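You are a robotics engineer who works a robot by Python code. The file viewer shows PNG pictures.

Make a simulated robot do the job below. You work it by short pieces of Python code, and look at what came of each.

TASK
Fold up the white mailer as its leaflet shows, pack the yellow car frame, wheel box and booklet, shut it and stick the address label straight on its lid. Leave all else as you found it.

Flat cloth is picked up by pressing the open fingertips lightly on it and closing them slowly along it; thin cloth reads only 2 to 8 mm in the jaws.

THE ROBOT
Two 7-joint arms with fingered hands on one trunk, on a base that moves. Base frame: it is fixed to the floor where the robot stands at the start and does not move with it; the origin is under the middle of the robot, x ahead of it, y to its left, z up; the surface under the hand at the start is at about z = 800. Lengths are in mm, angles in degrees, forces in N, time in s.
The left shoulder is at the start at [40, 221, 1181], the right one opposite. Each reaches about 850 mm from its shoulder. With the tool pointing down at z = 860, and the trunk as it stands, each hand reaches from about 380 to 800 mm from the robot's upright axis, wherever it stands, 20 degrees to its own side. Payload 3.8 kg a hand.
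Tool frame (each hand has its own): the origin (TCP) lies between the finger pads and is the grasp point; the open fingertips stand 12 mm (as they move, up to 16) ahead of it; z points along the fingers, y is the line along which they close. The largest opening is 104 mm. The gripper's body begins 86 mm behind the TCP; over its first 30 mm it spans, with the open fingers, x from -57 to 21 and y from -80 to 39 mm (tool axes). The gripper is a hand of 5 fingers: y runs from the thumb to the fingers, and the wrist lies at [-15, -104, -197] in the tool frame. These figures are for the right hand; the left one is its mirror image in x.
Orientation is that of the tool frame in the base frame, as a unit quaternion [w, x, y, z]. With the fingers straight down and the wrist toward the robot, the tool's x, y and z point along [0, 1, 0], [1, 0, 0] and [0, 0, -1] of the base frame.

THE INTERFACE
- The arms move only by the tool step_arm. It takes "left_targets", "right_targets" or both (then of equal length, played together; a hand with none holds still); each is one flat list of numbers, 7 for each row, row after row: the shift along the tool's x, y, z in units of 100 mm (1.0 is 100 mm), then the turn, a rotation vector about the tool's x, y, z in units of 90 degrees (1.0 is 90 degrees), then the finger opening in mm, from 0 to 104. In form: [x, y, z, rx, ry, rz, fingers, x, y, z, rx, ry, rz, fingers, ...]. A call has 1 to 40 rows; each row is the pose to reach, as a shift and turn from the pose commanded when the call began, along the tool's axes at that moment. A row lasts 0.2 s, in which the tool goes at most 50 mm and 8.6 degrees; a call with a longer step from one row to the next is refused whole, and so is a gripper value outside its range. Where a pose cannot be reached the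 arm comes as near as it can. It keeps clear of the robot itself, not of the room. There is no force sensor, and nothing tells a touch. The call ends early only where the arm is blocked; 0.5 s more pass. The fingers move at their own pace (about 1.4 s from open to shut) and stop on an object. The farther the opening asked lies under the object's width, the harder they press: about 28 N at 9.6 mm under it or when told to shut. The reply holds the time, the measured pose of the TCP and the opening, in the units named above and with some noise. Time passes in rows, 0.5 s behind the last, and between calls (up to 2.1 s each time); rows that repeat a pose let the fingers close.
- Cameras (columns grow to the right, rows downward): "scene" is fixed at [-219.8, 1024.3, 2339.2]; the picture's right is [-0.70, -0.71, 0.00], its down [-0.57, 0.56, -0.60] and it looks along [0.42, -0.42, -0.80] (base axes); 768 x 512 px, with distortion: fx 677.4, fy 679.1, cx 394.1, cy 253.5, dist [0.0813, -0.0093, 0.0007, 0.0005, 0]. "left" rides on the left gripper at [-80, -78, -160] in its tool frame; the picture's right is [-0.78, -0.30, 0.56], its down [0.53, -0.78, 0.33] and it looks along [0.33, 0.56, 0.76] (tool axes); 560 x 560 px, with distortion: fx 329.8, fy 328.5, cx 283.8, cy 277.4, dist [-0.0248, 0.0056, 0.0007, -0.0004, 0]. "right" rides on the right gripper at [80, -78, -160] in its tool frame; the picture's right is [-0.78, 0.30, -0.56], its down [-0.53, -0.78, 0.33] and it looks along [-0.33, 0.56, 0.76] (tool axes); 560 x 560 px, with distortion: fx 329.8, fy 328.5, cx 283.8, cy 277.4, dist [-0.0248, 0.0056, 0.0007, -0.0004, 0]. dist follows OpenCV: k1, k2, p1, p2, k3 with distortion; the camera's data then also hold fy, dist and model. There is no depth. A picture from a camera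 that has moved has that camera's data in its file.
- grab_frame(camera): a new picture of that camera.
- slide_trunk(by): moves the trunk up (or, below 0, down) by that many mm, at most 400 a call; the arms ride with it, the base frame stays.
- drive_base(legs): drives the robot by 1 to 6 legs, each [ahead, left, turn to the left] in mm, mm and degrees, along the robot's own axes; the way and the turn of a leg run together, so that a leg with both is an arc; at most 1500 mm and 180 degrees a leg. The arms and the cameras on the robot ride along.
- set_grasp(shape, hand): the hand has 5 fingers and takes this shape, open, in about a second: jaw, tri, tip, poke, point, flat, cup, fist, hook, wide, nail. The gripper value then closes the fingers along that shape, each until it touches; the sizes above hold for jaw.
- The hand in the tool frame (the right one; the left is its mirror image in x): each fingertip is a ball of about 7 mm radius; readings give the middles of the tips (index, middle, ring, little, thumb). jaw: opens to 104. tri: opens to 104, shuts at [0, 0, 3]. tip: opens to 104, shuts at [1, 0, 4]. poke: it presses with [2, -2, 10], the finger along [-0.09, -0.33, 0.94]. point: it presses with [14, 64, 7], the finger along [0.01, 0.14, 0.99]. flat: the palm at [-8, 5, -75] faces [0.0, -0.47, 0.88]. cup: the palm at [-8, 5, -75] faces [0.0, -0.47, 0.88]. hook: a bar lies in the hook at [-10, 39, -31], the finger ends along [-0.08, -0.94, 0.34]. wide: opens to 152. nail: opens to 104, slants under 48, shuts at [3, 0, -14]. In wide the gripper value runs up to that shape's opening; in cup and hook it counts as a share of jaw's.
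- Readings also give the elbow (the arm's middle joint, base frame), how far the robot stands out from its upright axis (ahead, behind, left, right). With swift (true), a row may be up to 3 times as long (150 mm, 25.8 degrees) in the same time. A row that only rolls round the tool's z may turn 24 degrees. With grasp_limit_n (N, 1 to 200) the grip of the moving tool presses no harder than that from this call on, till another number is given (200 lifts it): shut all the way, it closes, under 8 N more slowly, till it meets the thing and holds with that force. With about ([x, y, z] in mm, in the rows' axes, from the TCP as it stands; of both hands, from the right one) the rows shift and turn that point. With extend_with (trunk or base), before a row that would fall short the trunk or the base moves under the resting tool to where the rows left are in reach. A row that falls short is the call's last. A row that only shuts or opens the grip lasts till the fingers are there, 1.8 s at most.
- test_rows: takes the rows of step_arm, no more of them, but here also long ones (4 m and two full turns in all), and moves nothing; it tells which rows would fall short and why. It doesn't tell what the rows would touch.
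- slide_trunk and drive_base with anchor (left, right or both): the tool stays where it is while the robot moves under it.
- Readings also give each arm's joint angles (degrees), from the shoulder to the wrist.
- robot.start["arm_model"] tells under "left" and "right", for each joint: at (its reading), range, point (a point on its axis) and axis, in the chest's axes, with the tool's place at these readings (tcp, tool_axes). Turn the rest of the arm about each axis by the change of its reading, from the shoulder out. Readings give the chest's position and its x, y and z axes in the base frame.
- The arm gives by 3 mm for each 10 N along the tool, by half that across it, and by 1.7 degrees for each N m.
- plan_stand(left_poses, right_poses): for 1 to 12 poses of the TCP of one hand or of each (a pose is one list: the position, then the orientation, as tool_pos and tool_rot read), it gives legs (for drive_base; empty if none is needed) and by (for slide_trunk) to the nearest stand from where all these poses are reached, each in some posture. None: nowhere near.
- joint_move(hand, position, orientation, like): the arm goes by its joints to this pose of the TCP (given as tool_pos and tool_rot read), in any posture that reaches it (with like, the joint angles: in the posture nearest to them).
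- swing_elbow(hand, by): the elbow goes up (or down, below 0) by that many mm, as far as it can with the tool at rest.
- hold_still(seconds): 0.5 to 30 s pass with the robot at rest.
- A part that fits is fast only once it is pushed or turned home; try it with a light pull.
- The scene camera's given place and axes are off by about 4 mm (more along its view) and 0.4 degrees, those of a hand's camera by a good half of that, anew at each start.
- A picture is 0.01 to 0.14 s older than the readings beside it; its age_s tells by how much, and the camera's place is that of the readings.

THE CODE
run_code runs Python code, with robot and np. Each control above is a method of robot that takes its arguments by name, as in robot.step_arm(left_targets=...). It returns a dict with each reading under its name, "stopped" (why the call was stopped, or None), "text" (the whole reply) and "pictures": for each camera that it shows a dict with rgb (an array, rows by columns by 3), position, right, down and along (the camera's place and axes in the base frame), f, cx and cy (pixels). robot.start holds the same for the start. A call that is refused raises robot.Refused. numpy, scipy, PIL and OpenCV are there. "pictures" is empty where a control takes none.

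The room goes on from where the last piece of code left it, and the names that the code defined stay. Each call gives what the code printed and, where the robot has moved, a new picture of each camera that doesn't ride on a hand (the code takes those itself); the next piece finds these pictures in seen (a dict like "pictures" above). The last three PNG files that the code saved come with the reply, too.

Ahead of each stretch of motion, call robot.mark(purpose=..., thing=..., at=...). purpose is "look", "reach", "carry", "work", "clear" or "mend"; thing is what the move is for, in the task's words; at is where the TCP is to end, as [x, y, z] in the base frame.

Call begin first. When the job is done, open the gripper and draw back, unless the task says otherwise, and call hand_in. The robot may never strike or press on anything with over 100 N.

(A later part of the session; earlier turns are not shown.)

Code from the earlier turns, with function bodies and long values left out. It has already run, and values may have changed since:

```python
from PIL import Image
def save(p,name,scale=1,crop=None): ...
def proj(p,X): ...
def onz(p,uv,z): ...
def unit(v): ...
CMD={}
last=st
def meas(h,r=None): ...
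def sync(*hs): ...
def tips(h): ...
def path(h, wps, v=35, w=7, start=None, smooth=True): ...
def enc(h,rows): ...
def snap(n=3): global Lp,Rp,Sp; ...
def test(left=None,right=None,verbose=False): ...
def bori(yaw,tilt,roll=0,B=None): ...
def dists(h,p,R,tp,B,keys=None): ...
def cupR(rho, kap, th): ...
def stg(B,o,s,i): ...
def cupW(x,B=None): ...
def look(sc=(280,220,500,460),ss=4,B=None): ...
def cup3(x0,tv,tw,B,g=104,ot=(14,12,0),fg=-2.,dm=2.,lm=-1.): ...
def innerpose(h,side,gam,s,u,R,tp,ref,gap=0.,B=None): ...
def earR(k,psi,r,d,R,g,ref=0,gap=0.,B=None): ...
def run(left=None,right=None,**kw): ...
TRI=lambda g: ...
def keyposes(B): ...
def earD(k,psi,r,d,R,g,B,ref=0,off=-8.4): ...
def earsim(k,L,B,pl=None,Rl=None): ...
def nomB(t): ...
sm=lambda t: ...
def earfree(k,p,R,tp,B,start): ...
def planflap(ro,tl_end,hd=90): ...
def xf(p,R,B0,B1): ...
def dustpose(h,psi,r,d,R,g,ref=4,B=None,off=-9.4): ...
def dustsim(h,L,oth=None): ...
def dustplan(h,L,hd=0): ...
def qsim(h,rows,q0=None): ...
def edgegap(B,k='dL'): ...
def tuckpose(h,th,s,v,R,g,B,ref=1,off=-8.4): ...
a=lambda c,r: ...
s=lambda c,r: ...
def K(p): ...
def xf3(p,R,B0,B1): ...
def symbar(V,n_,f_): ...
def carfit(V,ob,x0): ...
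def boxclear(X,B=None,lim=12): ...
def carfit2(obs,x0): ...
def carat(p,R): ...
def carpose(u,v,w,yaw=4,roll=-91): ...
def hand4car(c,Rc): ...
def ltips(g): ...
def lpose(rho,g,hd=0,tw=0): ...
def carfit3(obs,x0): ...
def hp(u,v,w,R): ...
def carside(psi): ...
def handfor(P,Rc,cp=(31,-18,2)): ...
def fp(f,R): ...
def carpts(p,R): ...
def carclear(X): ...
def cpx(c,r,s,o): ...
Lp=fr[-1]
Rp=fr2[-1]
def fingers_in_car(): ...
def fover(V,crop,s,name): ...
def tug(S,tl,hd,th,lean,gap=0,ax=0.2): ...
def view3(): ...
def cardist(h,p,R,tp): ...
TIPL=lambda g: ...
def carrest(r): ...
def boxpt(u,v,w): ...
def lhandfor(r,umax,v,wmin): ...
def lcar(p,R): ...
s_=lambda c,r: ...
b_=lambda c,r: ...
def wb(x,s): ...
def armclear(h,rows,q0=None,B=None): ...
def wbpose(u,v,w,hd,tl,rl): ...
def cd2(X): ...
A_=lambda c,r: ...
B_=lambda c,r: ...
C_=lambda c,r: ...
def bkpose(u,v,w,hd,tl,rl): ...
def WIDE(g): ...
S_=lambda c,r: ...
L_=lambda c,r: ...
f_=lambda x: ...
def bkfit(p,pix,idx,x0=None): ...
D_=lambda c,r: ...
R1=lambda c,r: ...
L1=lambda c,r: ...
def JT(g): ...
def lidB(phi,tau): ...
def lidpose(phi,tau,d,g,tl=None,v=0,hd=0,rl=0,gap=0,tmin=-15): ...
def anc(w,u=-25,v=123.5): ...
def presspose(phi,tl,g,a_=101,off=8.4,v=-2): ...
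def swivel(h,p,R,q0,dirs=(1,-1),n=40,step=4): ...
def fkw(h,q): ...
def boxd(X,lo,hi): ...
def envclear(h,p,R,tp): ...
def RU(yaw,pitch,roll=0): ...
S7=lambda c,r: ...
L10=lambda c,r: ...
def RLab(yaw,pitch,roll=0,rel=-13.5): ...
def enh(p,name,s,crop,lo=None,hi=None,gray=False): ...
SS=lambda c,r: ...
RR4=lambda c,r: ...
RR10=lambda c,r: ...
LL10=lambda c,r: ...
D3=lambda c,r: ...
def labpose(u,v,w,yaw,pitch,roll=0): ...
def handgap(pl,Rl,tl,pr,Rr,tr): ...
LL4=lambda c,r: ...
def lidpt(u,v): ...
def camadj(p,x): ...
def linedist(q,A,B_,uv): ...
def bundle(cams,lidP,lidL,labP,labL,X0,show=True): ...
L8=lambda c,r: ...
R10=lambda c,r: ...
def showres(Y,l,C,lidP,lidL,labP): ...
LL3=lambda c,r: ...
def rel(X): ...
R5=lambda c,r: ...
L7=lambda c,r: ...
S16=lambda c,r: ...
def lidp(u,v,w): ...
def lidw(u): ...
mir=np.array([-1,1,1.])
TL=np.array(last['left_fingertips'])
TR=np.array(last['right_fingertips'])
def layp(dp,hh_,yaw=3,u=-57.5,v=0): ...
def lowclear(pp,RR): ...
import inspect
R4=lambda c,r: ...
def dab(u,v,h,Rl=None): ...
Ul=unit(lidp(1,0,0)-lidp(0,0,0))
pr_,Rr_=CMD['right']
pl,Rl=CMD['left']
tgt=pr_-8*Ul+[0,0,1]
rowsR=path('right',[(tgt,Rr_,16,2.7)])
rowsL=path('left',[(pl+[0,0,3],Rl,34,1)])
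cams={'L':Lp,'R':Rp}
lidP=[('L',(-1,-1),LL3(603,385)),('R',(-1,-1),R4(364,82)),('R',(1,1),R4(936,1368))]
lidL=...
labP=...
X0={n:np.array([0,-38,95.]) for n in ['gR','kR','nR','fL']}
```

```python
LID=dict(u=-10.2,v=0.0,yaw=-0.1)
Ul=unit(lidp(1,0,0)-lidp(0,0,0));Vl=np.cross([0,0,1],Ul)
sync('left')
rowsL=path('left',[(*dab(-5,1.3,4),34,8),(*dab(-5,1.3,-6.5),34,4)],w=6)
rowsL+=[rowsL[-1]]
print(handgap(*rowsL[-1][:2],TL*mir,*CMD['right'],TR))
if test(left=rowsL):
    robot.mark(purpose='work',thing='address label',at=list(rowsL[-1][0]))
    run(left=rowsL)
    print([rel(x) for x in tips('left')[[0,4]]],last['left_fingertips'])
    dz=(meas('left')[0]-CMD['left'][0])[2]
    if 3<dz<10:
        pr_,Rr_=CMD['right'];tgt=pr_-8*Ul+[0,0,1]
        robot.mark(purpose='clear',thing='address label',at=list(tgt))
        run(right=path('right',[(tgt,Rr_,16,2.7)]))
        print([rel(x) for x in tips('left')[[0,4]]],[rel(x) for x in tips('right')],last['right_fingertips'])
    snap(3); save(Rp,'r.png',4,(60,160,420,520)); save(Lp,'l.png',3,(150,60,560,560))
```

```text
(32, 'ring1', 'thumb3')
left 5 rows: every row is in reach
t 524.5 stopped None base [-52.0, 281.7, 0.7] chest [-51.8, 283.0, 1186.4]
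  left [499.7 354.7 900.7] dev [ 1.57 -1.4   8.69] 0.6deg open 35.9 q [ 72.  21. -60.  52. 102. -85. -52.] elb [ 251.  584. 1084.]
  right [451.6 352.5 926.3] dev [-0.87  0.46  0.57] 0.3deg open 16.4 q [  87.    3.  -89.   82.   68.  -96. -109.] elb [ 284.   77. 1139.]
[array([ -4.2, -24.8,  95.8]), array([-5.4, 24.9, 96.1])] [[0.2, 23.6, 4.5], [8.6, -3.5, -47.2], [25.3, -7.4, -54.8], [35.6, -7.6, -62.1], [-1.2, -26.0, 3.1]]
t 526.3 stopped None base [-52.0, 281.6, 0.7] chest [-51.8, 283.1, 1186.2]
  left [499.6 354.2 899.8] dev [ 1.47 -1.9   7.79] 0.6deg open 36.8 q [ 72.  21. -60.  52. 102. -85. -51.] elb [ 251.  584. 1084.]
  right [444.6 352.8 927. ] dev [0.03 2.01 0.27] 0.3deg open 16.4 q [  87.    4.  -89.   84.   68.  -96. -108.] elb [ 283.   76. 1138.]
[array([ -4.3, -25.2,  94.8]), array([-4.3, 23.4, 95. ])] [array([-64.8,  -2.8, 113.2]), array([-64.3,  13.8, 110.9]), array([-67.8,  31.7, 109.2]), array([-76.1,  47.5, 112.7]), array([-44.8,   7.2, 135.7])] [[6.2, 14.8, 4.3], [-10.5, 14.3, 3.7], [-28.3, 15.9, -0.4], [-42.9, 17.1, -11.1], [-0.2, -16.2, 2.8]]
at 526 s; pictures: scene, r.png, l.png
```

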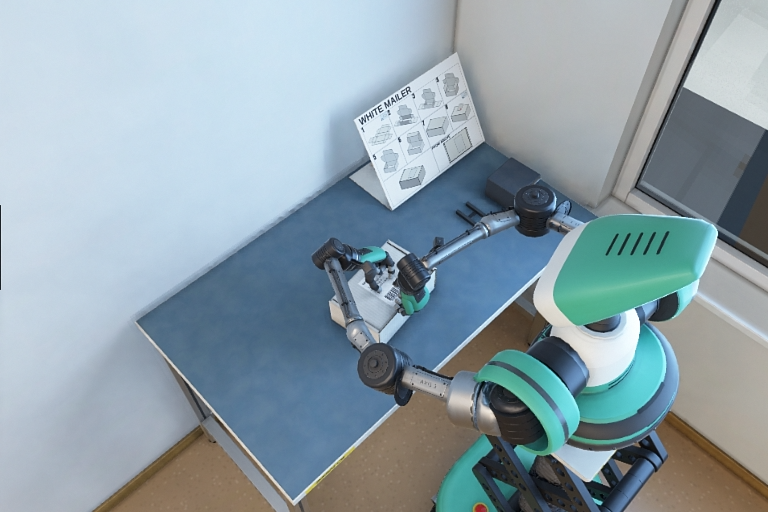

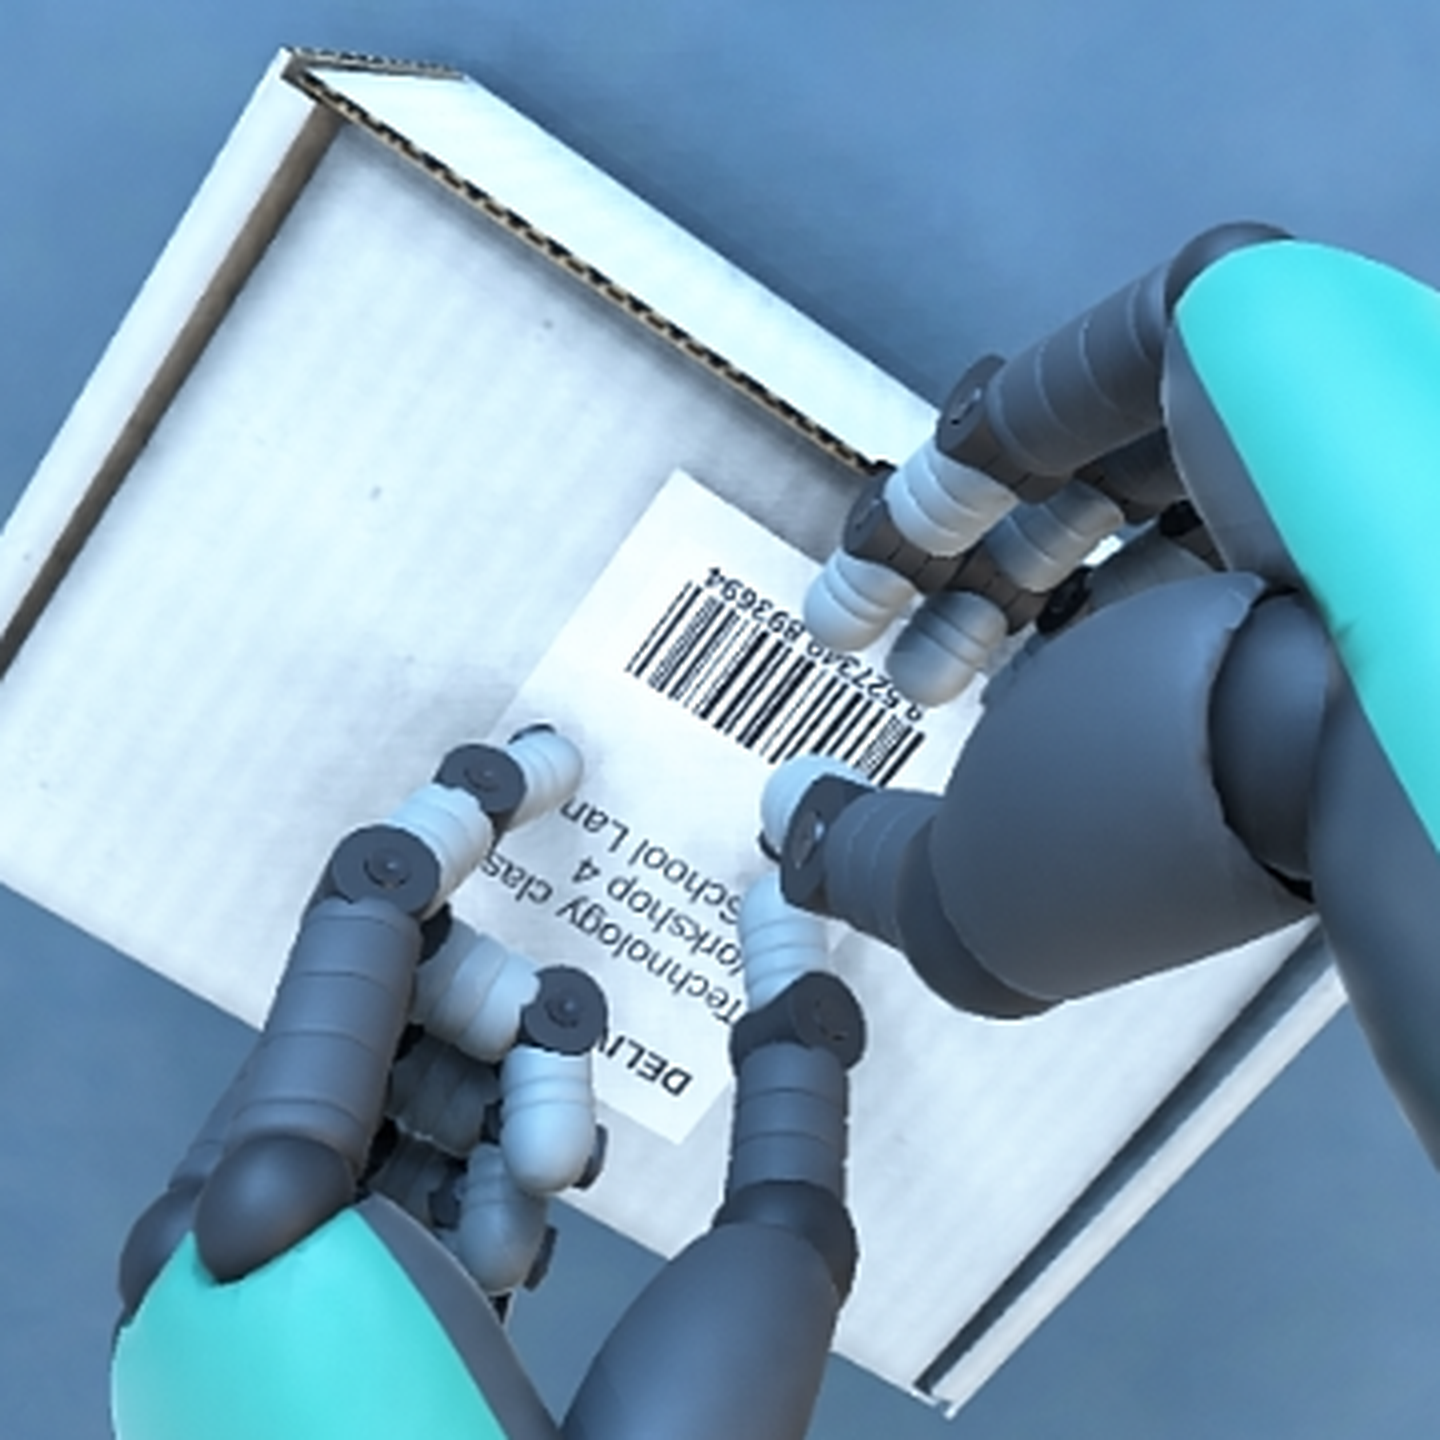

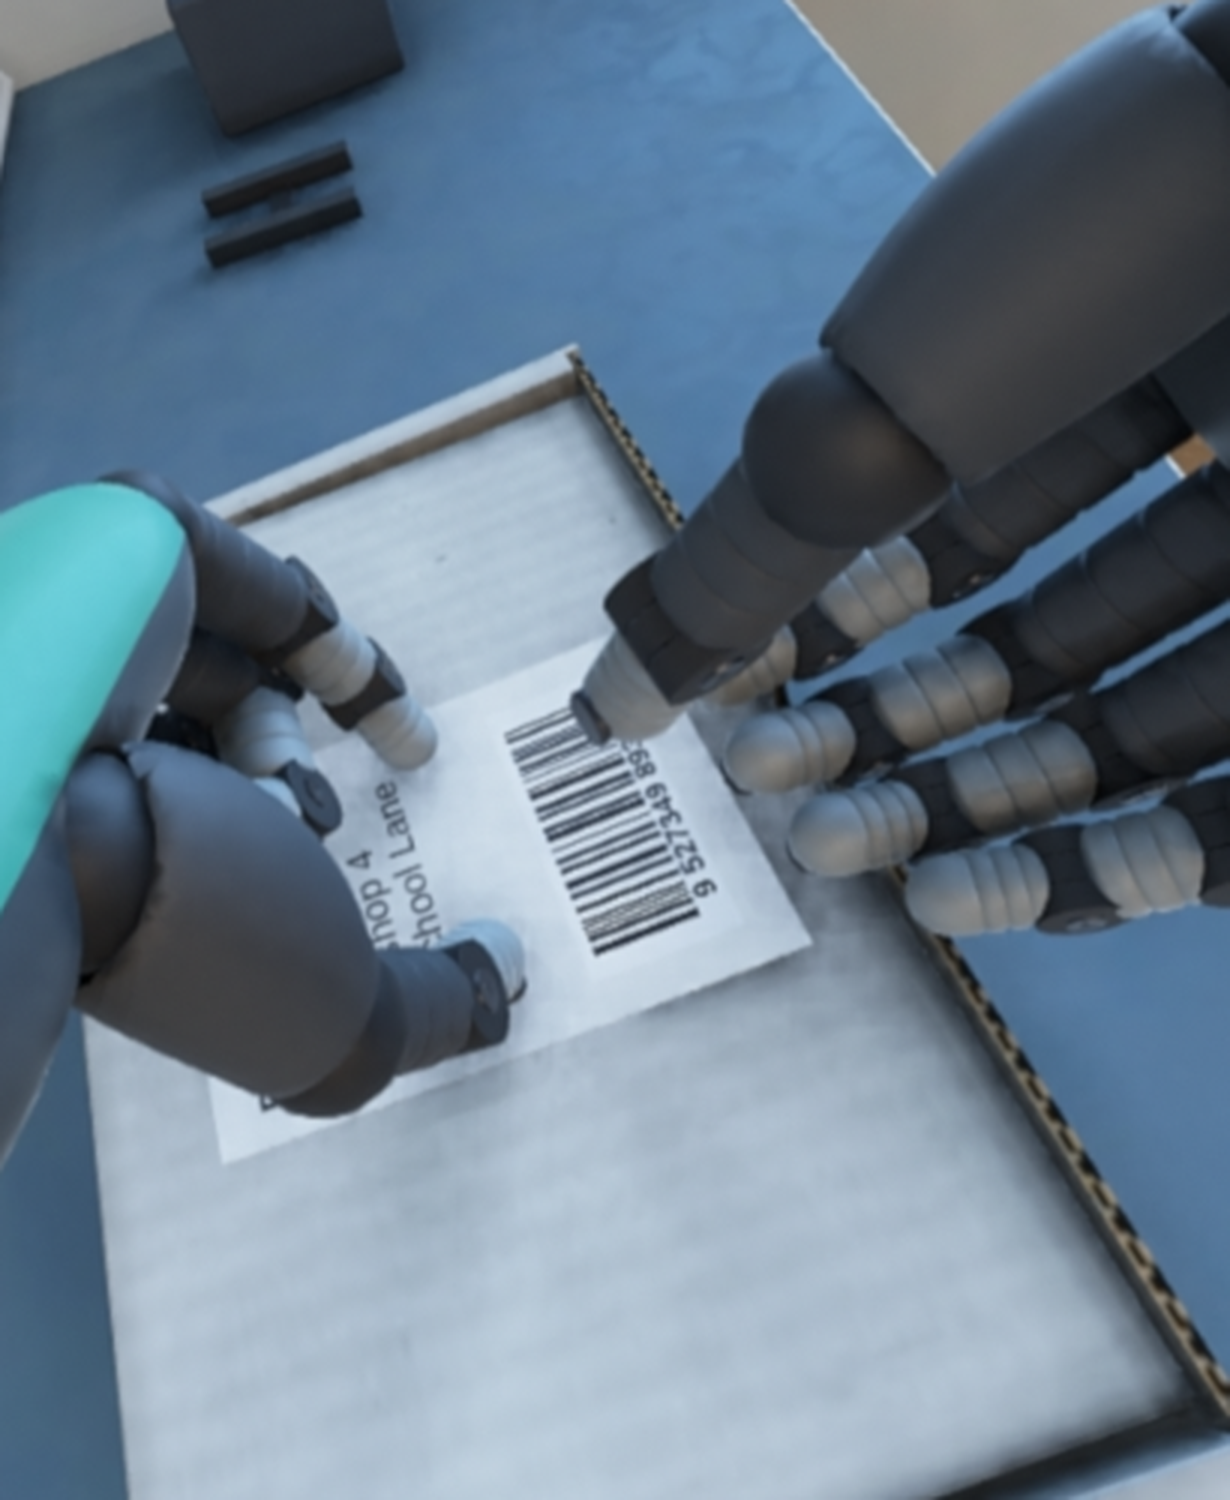

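```python
pr_,Rr_=CMD['right']
endR=pr_-60*Ul-130*Vl+[0,0,85]
rowsR=path('right',[(pr_-14*Ul+[0,0,14],Rr_,16,12),(pr_-45*Ul-30*Vl+[0,0,55],Rr_,40,25),(endR,Rr_,104,30)])
def dabs(lst,g,Rl,h=-3.5):
    rows=[]
    for u,v in lst:
        rows+=[(*dab(u,v,7,Rl),g),(*dab(u,v,1.5,Rl),g),(*dab(u,v,h,Rl),g),(*dab(u,v,h,Rl),g),(*dab(u,v,h,Rl),g),(*dab(u,v,7,Rl),g)]
    return rows
R12=bori(-90,2,-12);R5_=bori(-90,2,-5)
rowsL=[(*CMD['left'],34)]*2+[(*dab(-5,1.3,1),34),(*dab(-5,1.3,8),34),(*dab(-17,1.3,10,bori(-90,2,-16)),34)]+dabs([(-29,1.3)],34,R12)+[(*dab(-42,1.3,11,bori(-90,2,-8)),34)]+dabs([(-53,1.3)],34,R5_)[:-1]
rr=rowsR+[rowsR[-1]]*(len(rowsL)-len(rowsR))
print(len(rowsR),len(rowsL),[handgap(a_[0],a_[1],TL*mir,b_[0],b_[1],TR)[0] for a_,b_ in zip(rowsL,rr)])
print([envclear('right',a_,b_,JT(g))['box'] for a_,b_,g in rowsR[:6]],qsim('right',rowsR),qsim('left',rowsL))
test(left=rowsL,right=rowsR)
```

```text
8 17 [46, 55, 67, 82, 74, 74, 97, 116, 116, 116, 113, 97, 85, 86, 88, 88, 88]
[20, 27, 48, 68, 79, 87] ('emax 0 mmin 23 dq 5', array([ 115.,   31., -103.,  115.,   90.,  -88., -106.])) ('emax 0 mmin 32 dq 12', array([ 70.,  39., -70.,  88.,  99., -64., -42.]))
left 17 rows: every row is in reach
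right 8 rows: every row is in reach
at 526 s; pictures: scene
```

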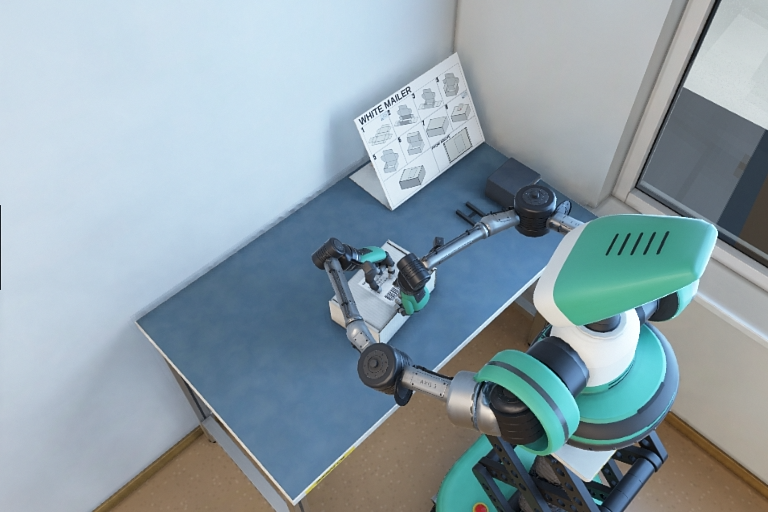

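```python
robot.mark(purpose='work',thing='address label',at=list(rowsL[-1][0]))
run(left=rowsL,right=rowsR,pad=True)
print([rel(x) for x in tips('left')[[0,4]]],last['left_fingertips'])
snap(3); save(Rp,'r.png',2); save(Lp,'l.png',3,(150,60,560,560))
```

```text
t 529.8 stopped None base [-52.0, 281.6, 0.7] chest [-50.2, 284.1, 1187.3]
  left [449.7 346.  898.9] dev [-0.04 -2.41  5.57] 0.5deg open 35.1 q [ 64.  37. -61.  89.  92. -69. -40.] elb [ 201.  667. 1062.]
  right [ 407.6  213.9 1013.1] dev [1.89 0.92 1.37] 0.3deg open 97.7 q [  98.   32.  -86.  115.   80. -101. -107.] elb [ 255.  -67. 1192.]
[array([-53.8, -25.6,  93.9]), array([-54.7,  22.1,  93.7])] [[0.2, 23.6, 4.5], [8.6, -3.5, -47.2], [25.3, -7.4, -54.8], [35.6, -7.6, -62.1], [-0.5, -24.1, 3.1]]
at 530 s; pictures: scene, r.png, l.png
```

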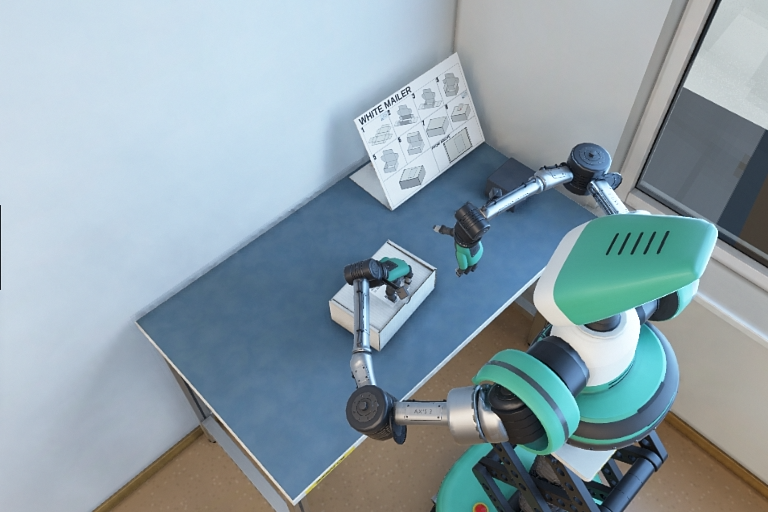

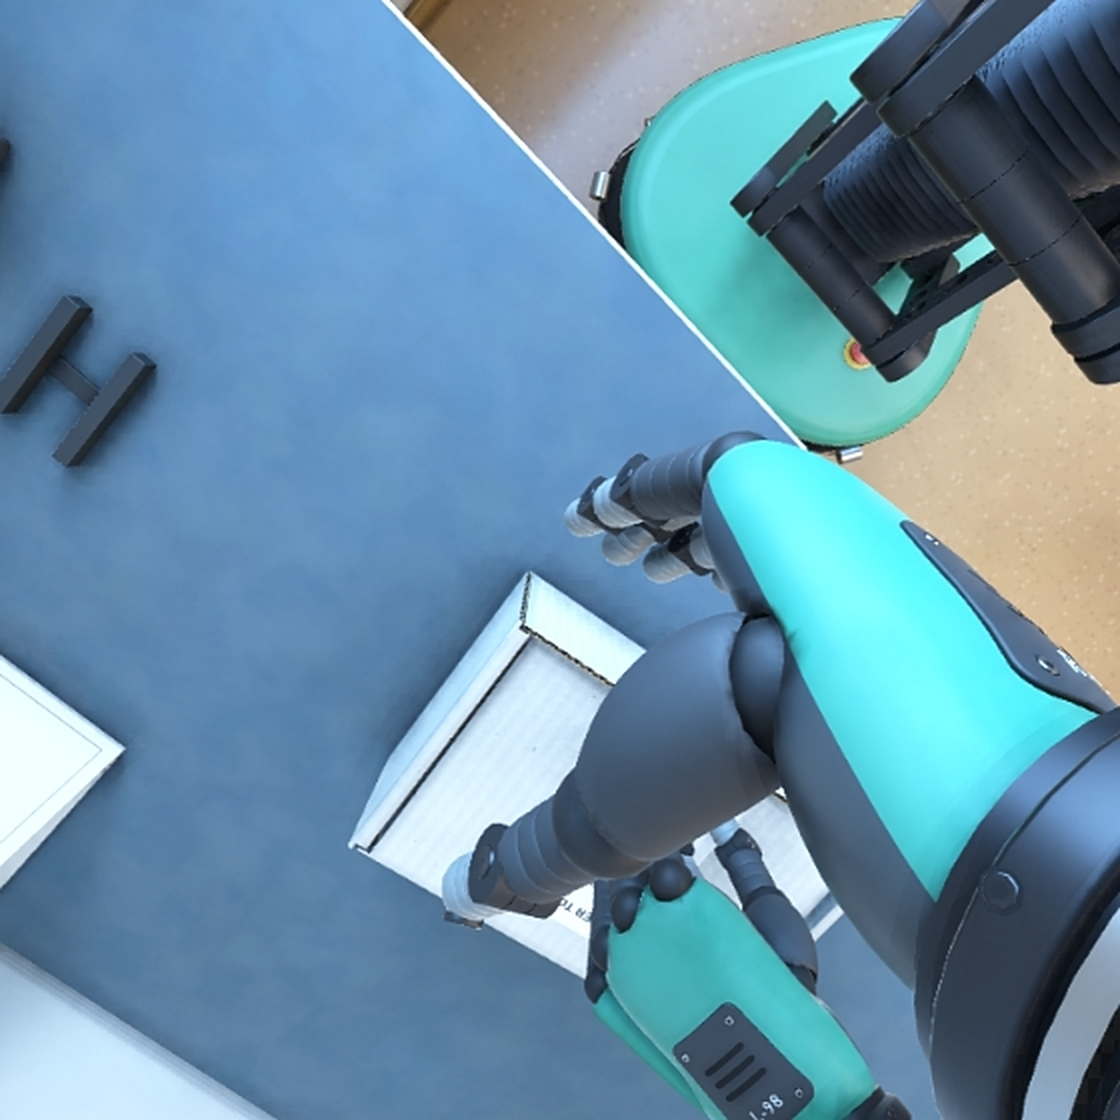

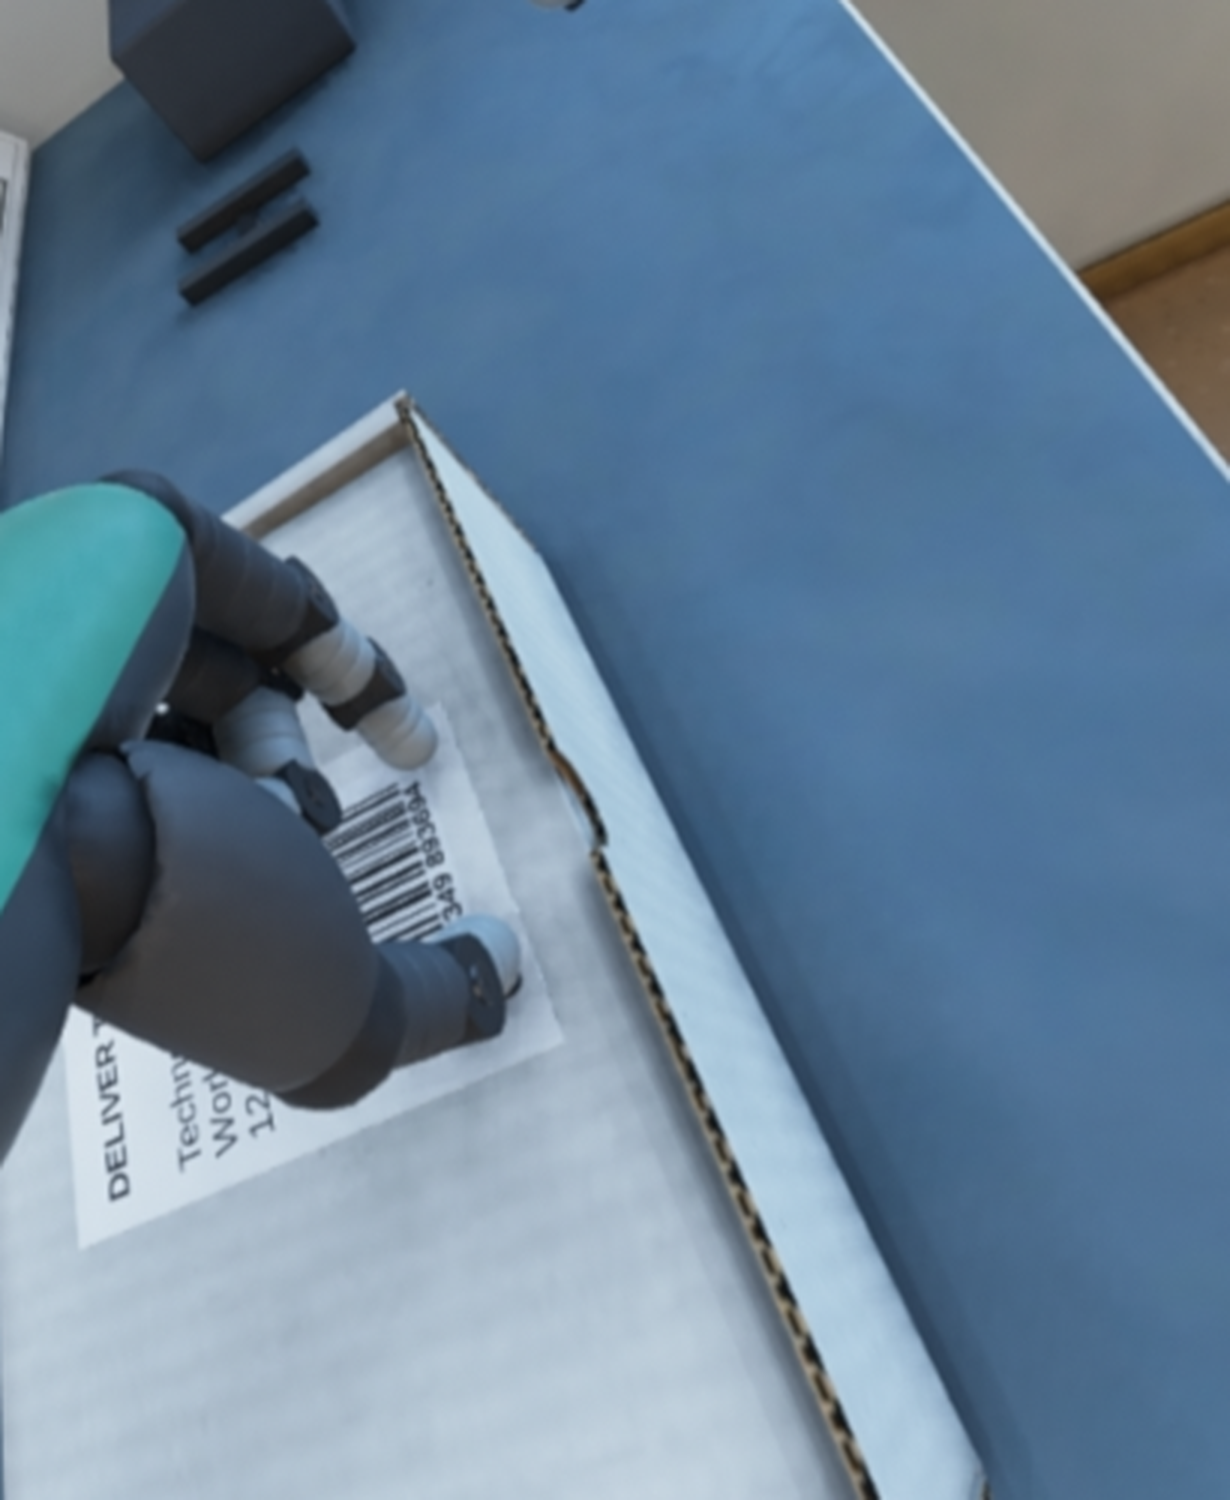

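```python
R0_=bori(-90,2,0)
vv=2.8
rowsL=[(*dab(-53,vv,7,R5_),34),(*dab(-30,vv,14,bori(-90,2,-3)),34),(*dab(0,vv,14,R0_),34)]+dabs([(19,vv),(43,vv)],34,R0_)+[(*dab(42,vv,11,R0_),8),(*dab(40,vv,10,R0_),8)]+dabs([(39,vv),(11,vv),(-17,vv),(-45,vv)],8,R0_)
print(len(rowsL))
if test(left=rowsL):
    robot.mark(purpose='work',thing='address label',at=list(rowsL[-2][0]))
    run(left=rowsL[:14]); print([rel(x) for x in tips('left')[[0,4]]])
    if 'out of reach' not in last['text']:
        run(left=rowsL[14:-1]); print([rel(x) for x in tips('left')[[0,4]]],last['left_fingertips'],'out of reach' in last['text'])
    snap(3); save(Lp,'l.png',3,(100,60,560,560))
```

```text
41
left 41 rows: every row is in reach
t 535.3 stopped None base [-52.0, 281.7, 0.7] chest [-51.0, 282.9, 1185.9]
  left [544.3 361.7 902.2] dev [ 0.31 -3.21  5.49] 0.2deg open 35.4 q [ 72.  26. -60.  63.  93. -71. -56.] elb [ 245.  614. 1080.]
  right [ 407.5  213.8 1013. ] dev [1.79 0.82 1.27] 0.3deg open 97.7 q [  98.   32.  -86.  115.   80. -101. -107.] elb [ 256.  -66. 1191.]
[array([ 42.4, -24.7,  97.2]), array([42.5, 23.9, 96.6])]
t 540.7 stopped None base [-52.0, 281.7, 0.7] chest [-51.0, 283.4, 1186.0]
  left [456.1 350.  900.1] dev [-0.98 -1.1   6.53] 0.2deg open 10.6 q [ 64.  39. -61.  91.  90. -66. -40.] elb [ 200.  672. 1063.]
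  right [ 407.5  214.3 1013. ] dev [1.79 1.32 1.27] 0.3deg open 97.7 q [  98.   32.  -86.  115.   80. -101. -107.] elb [ 256.  -66. 1191.]
[array([-47.8, -10. ,  94.3]), array([-47.1,  13.2,  95.3])] [[-1.0, 10.9, 4.9], [8.6, -3.5, -47.2], [25.3, -7.4, -54.8], [35.6, -7.6, -62.1], [-0.2, -12.2, 3.1]] False
at 541 s; pictures: scene, l.png
```

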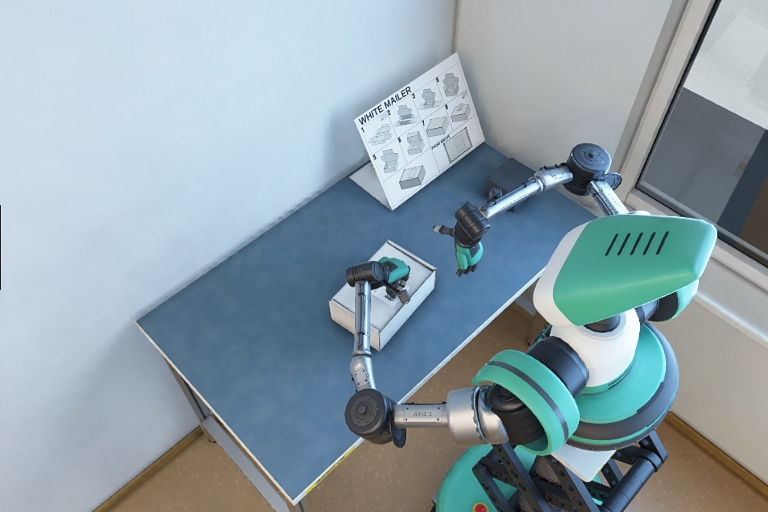

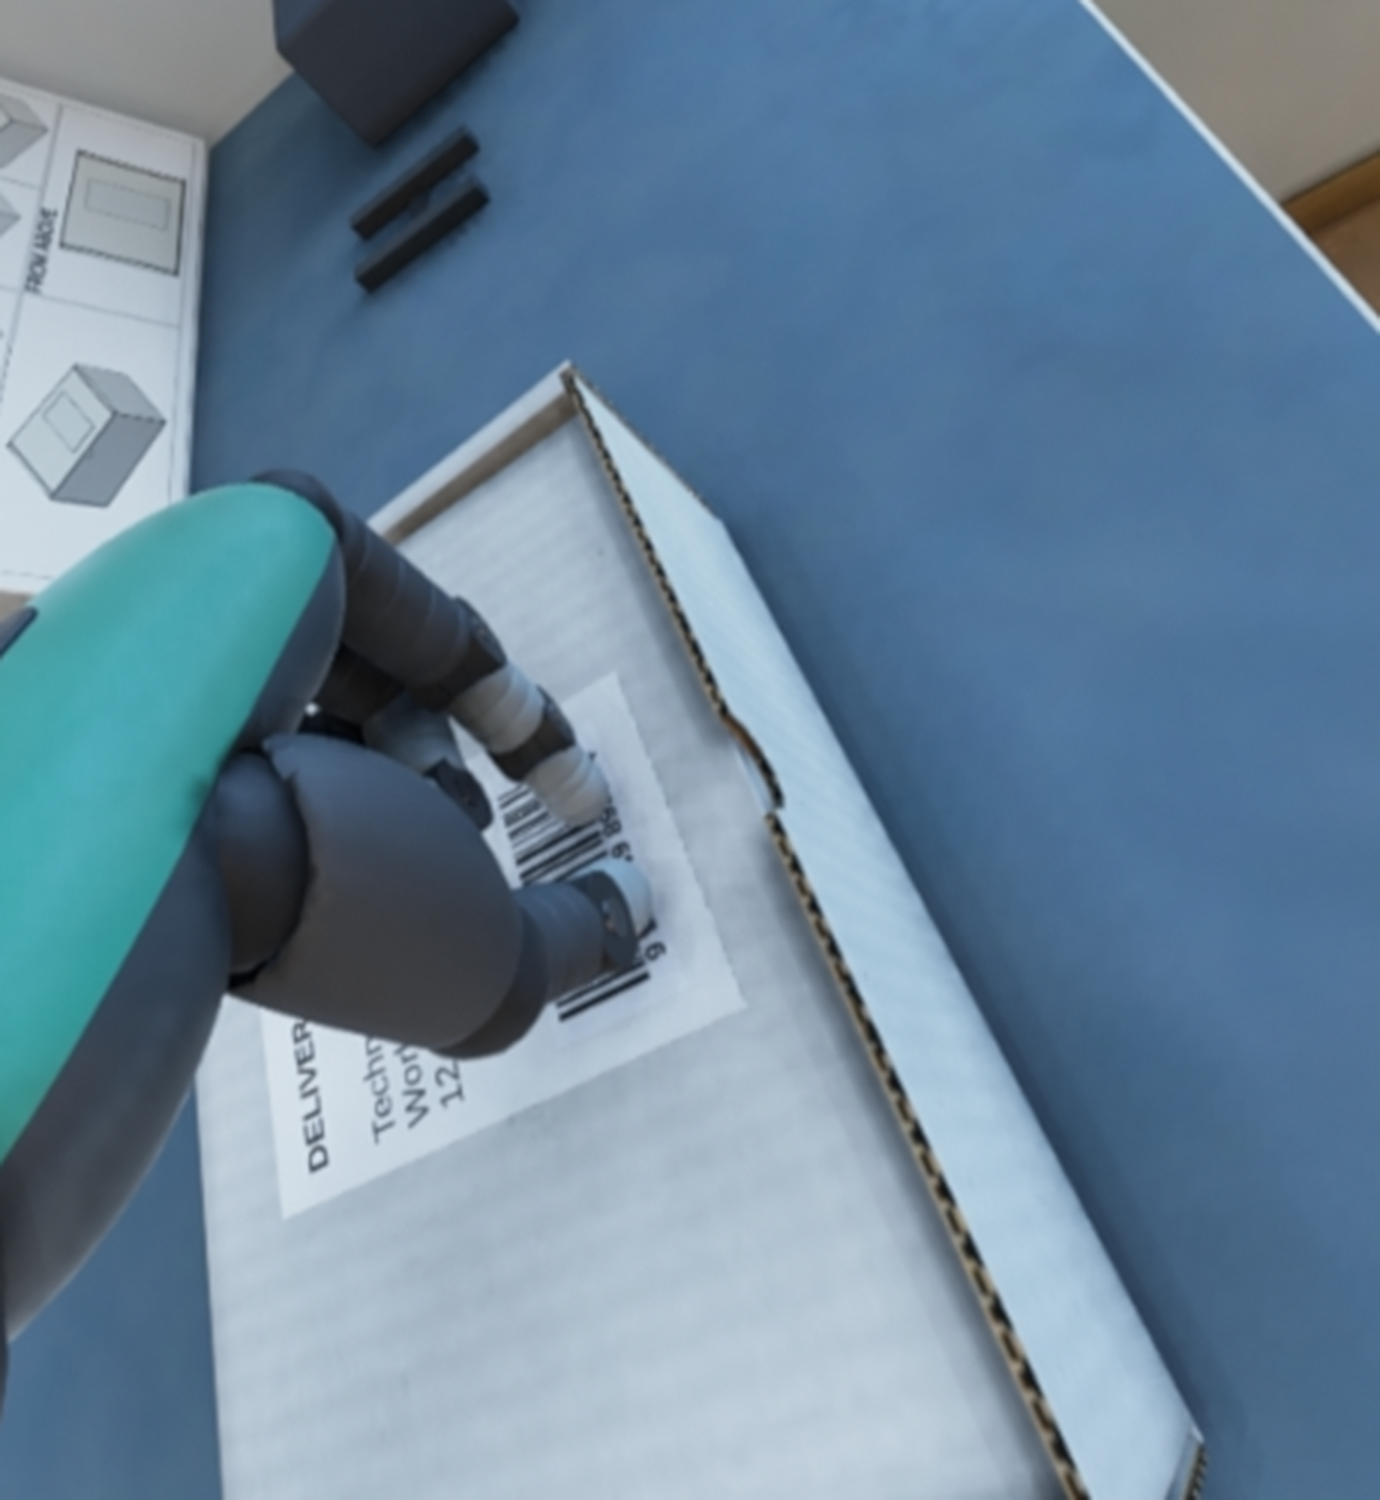

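```python
pl,Rl=CMD['left']
endL=lidp(-10,215,200)
rowsL=path('left',[(pl+[0,0,16],Rl,8,14),(lidp(-38,40,160),Rl,50,30),(endL,bori(-80,5,0),104,36)])
print(len(rowsL),qsim('left',rowsL))
if test(left=rowsL):
    robot.mark(purpose='clear',thing='address label',at=list(endL))
    run(left=rowsL)
    snap(4); save(Lp,'l.png',2.5)
    c=proj(Sp,lidp(0,0,88))[0];x0,y0=int(c[0])-70,int(c[1])-60; print(x0,y0)
    enh(Sp,'s.png',8,(x0,y0,x0+140,y0+140),lo=0,hi=255)
```

```text
9 ('emax 0 mmin 40 dq 5', array([ 69.,  66., -54.,  90., 112., -75., -54.]))
left 9 rows: every row is in reach
t 545.5 stopped None base [-52.0, 281.6, 0.7] chest [-48.7, 284.0, 1184.4]
  left [ 457.8  566.  1001.5] dev [-1.12 -0.98  0.2 ] 0.2deg open 98.5 q [ 64.  65. -47.  91. 110. -76. -53.] elb [ 118.  762. 1121.]
  right [ 406.2  213.6 1014. ] dev [0.49 0.62 2.27] 0.3deg open 97.7 q [  98.   32.  -85.  115.   80. -101. -107.] elb [ 255.  -67. 1193.]
312 223
at 546 s; pictures: scene, l.png, s.png
```

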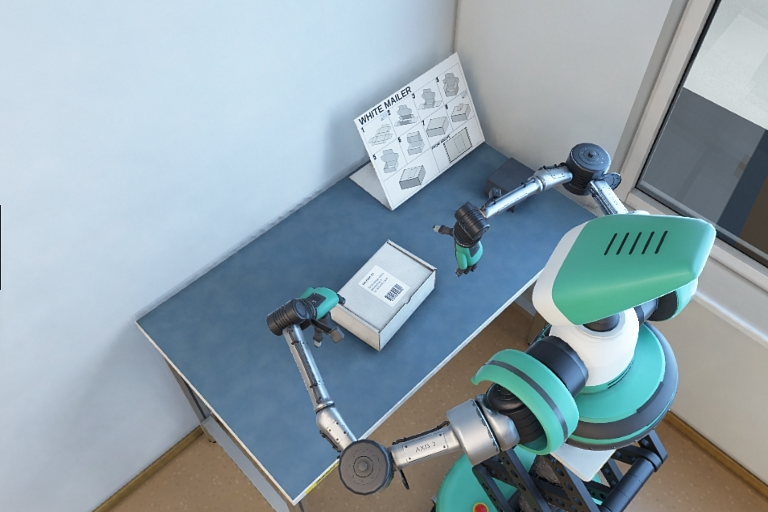

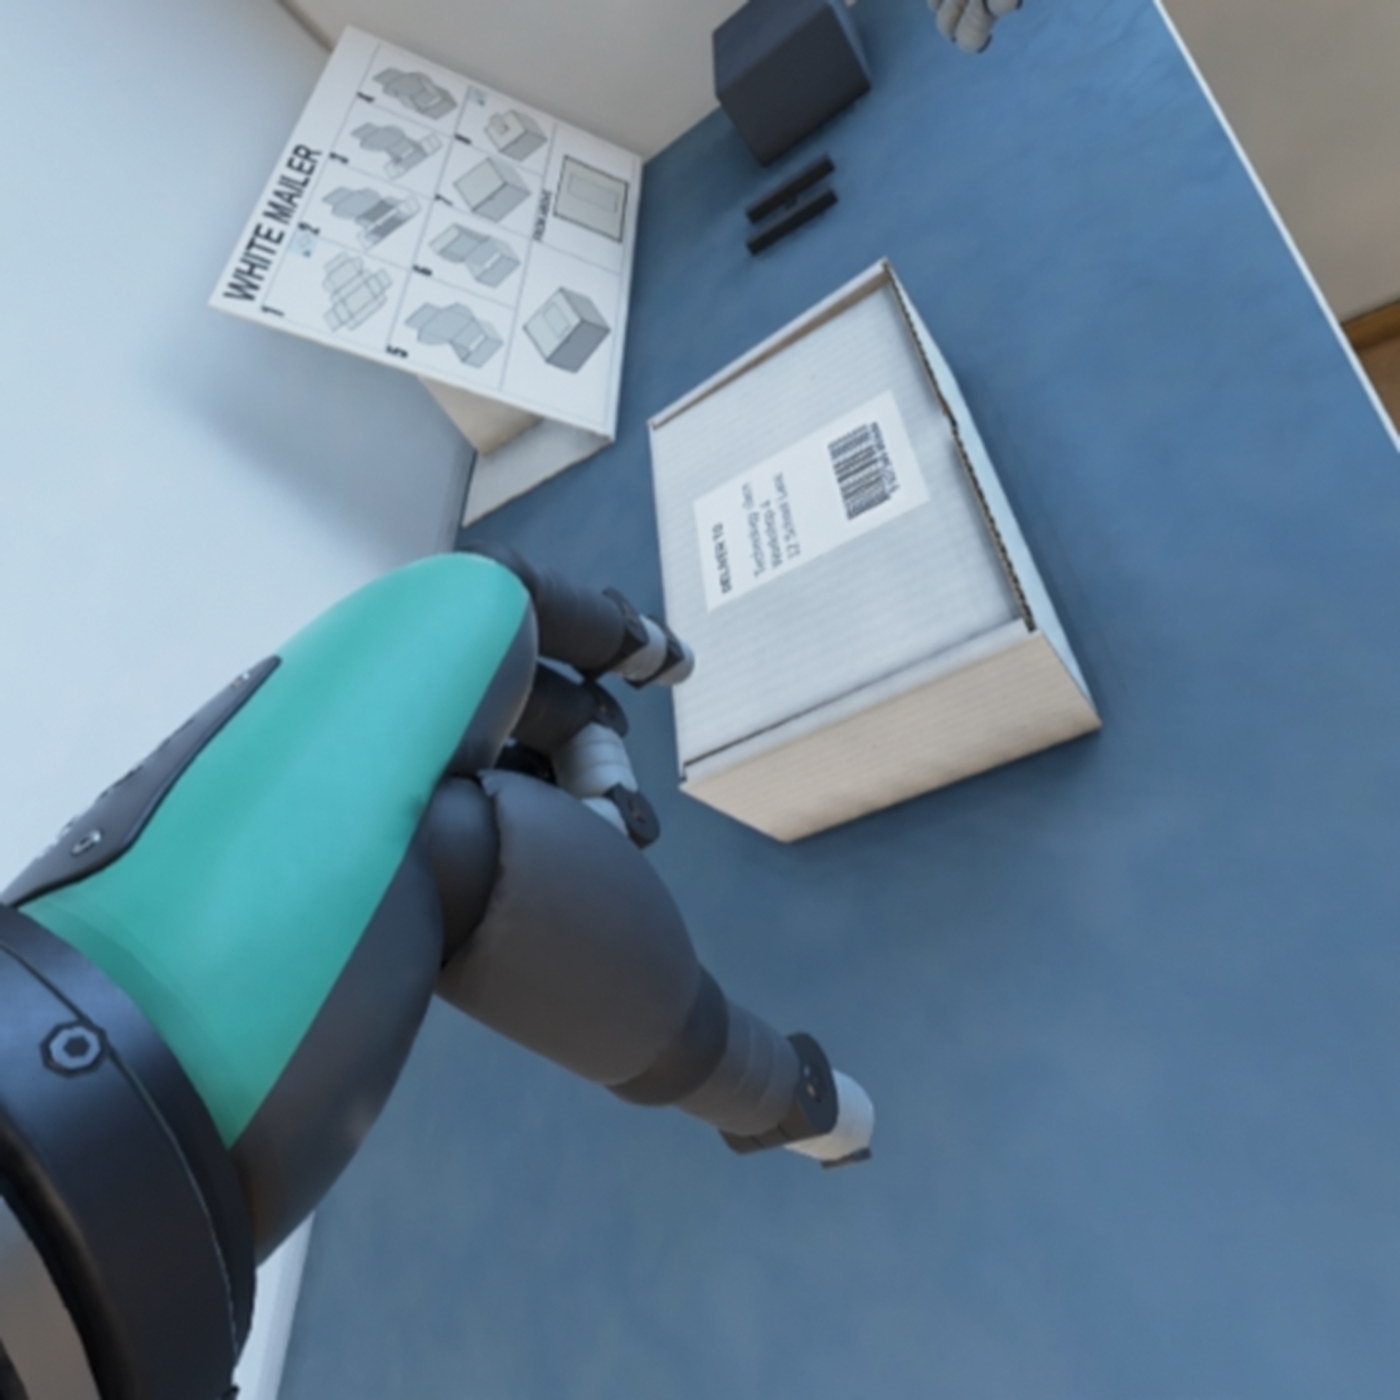

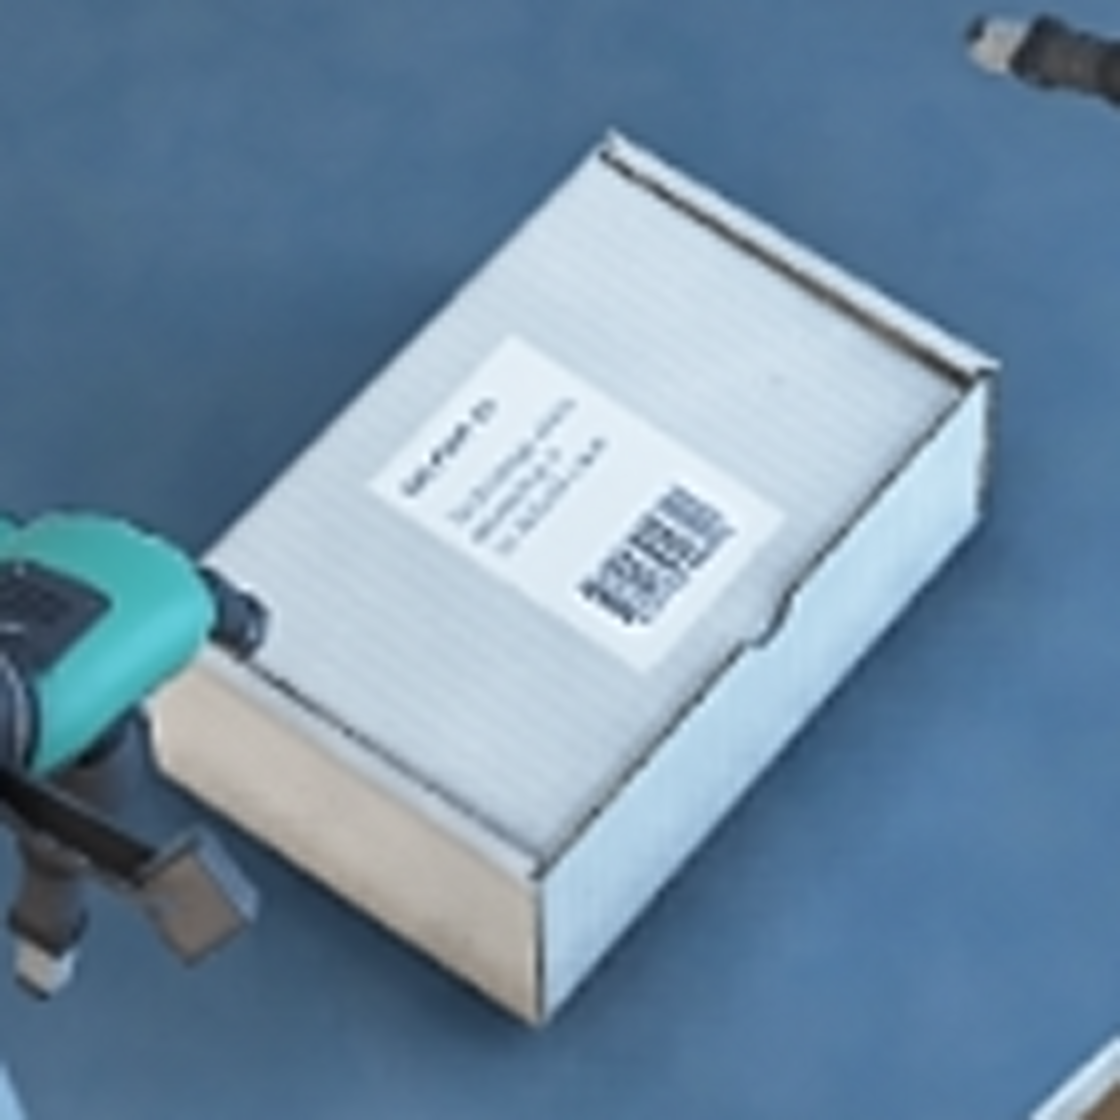

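```python
L25=lambda c,r: cpx(c,r,2.5,(0,0)); S8=lambda c,r: cpx(c,r,8,(312,223))
enh(Lp,'l.png',6,(245,90,450,345),lo=40,hi=235)
def lidxy(p,uv):
    w_=87
    for _ in range(3):
        X=onz(p,uv,801.3+w_)[0];d=X-lidp(0,0,0);u,v=d@Ul,d@Vl;w_=lidw(u)
    return np.array([u,v])
for nm,p_,pts in (('L',Lp,[L25(692,502),L25(708,612),L25(931,496),L25(891,390),L25(653,430),L25(684,765),L25(889,281)]),('S',Sp,[S8(512,335),S8(370,485),S8(646,672),S8(790,515),S8(600,157)])):
    Q=np.array([lidxy(p_,x) for x in pts]);print(nm,Q.round(1).tolist(),'centre',Q[:4].mean(0).round(1))
    e=(Q[0]+Q[1]-Q[2]-Q[3])/2;print('  yaw',np.degrees(np.arctan2(e[1],e[0])).round(2),'len',np.linalg.norm(e).round(1))
s0=np.asarray(robot.start['pictures']['scene']['rgb']);s1=np.asarray(Sp['rgb']).astype(np.uint8)
im=np.vstack([s0[30:380,130:640],s1[30:380,130:640]]);Image.fromarray(im).resize((1020,1400),Image.BICUBIC).save('cmp.png')
```

```text
L [[53.1, -39.1], [52.7, 38.0], [-62.6, 37.7], [-62.7, -35.9], [72.7, -115.1], [75.5, 113.7], [-81.2, -112.5]] centre [-4.9  0.2]
  yaw -0.71 len 115.6
S [[50.8, -37.9], [51.5, 37.1], [-61.6, 39.2], [-63.6, -36.7], [71.5, -114.3]] centre [-5.7  0.4]
  yaw -0.84 len 113.7
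at 546 s; pictures: l.png, cmp.png
```

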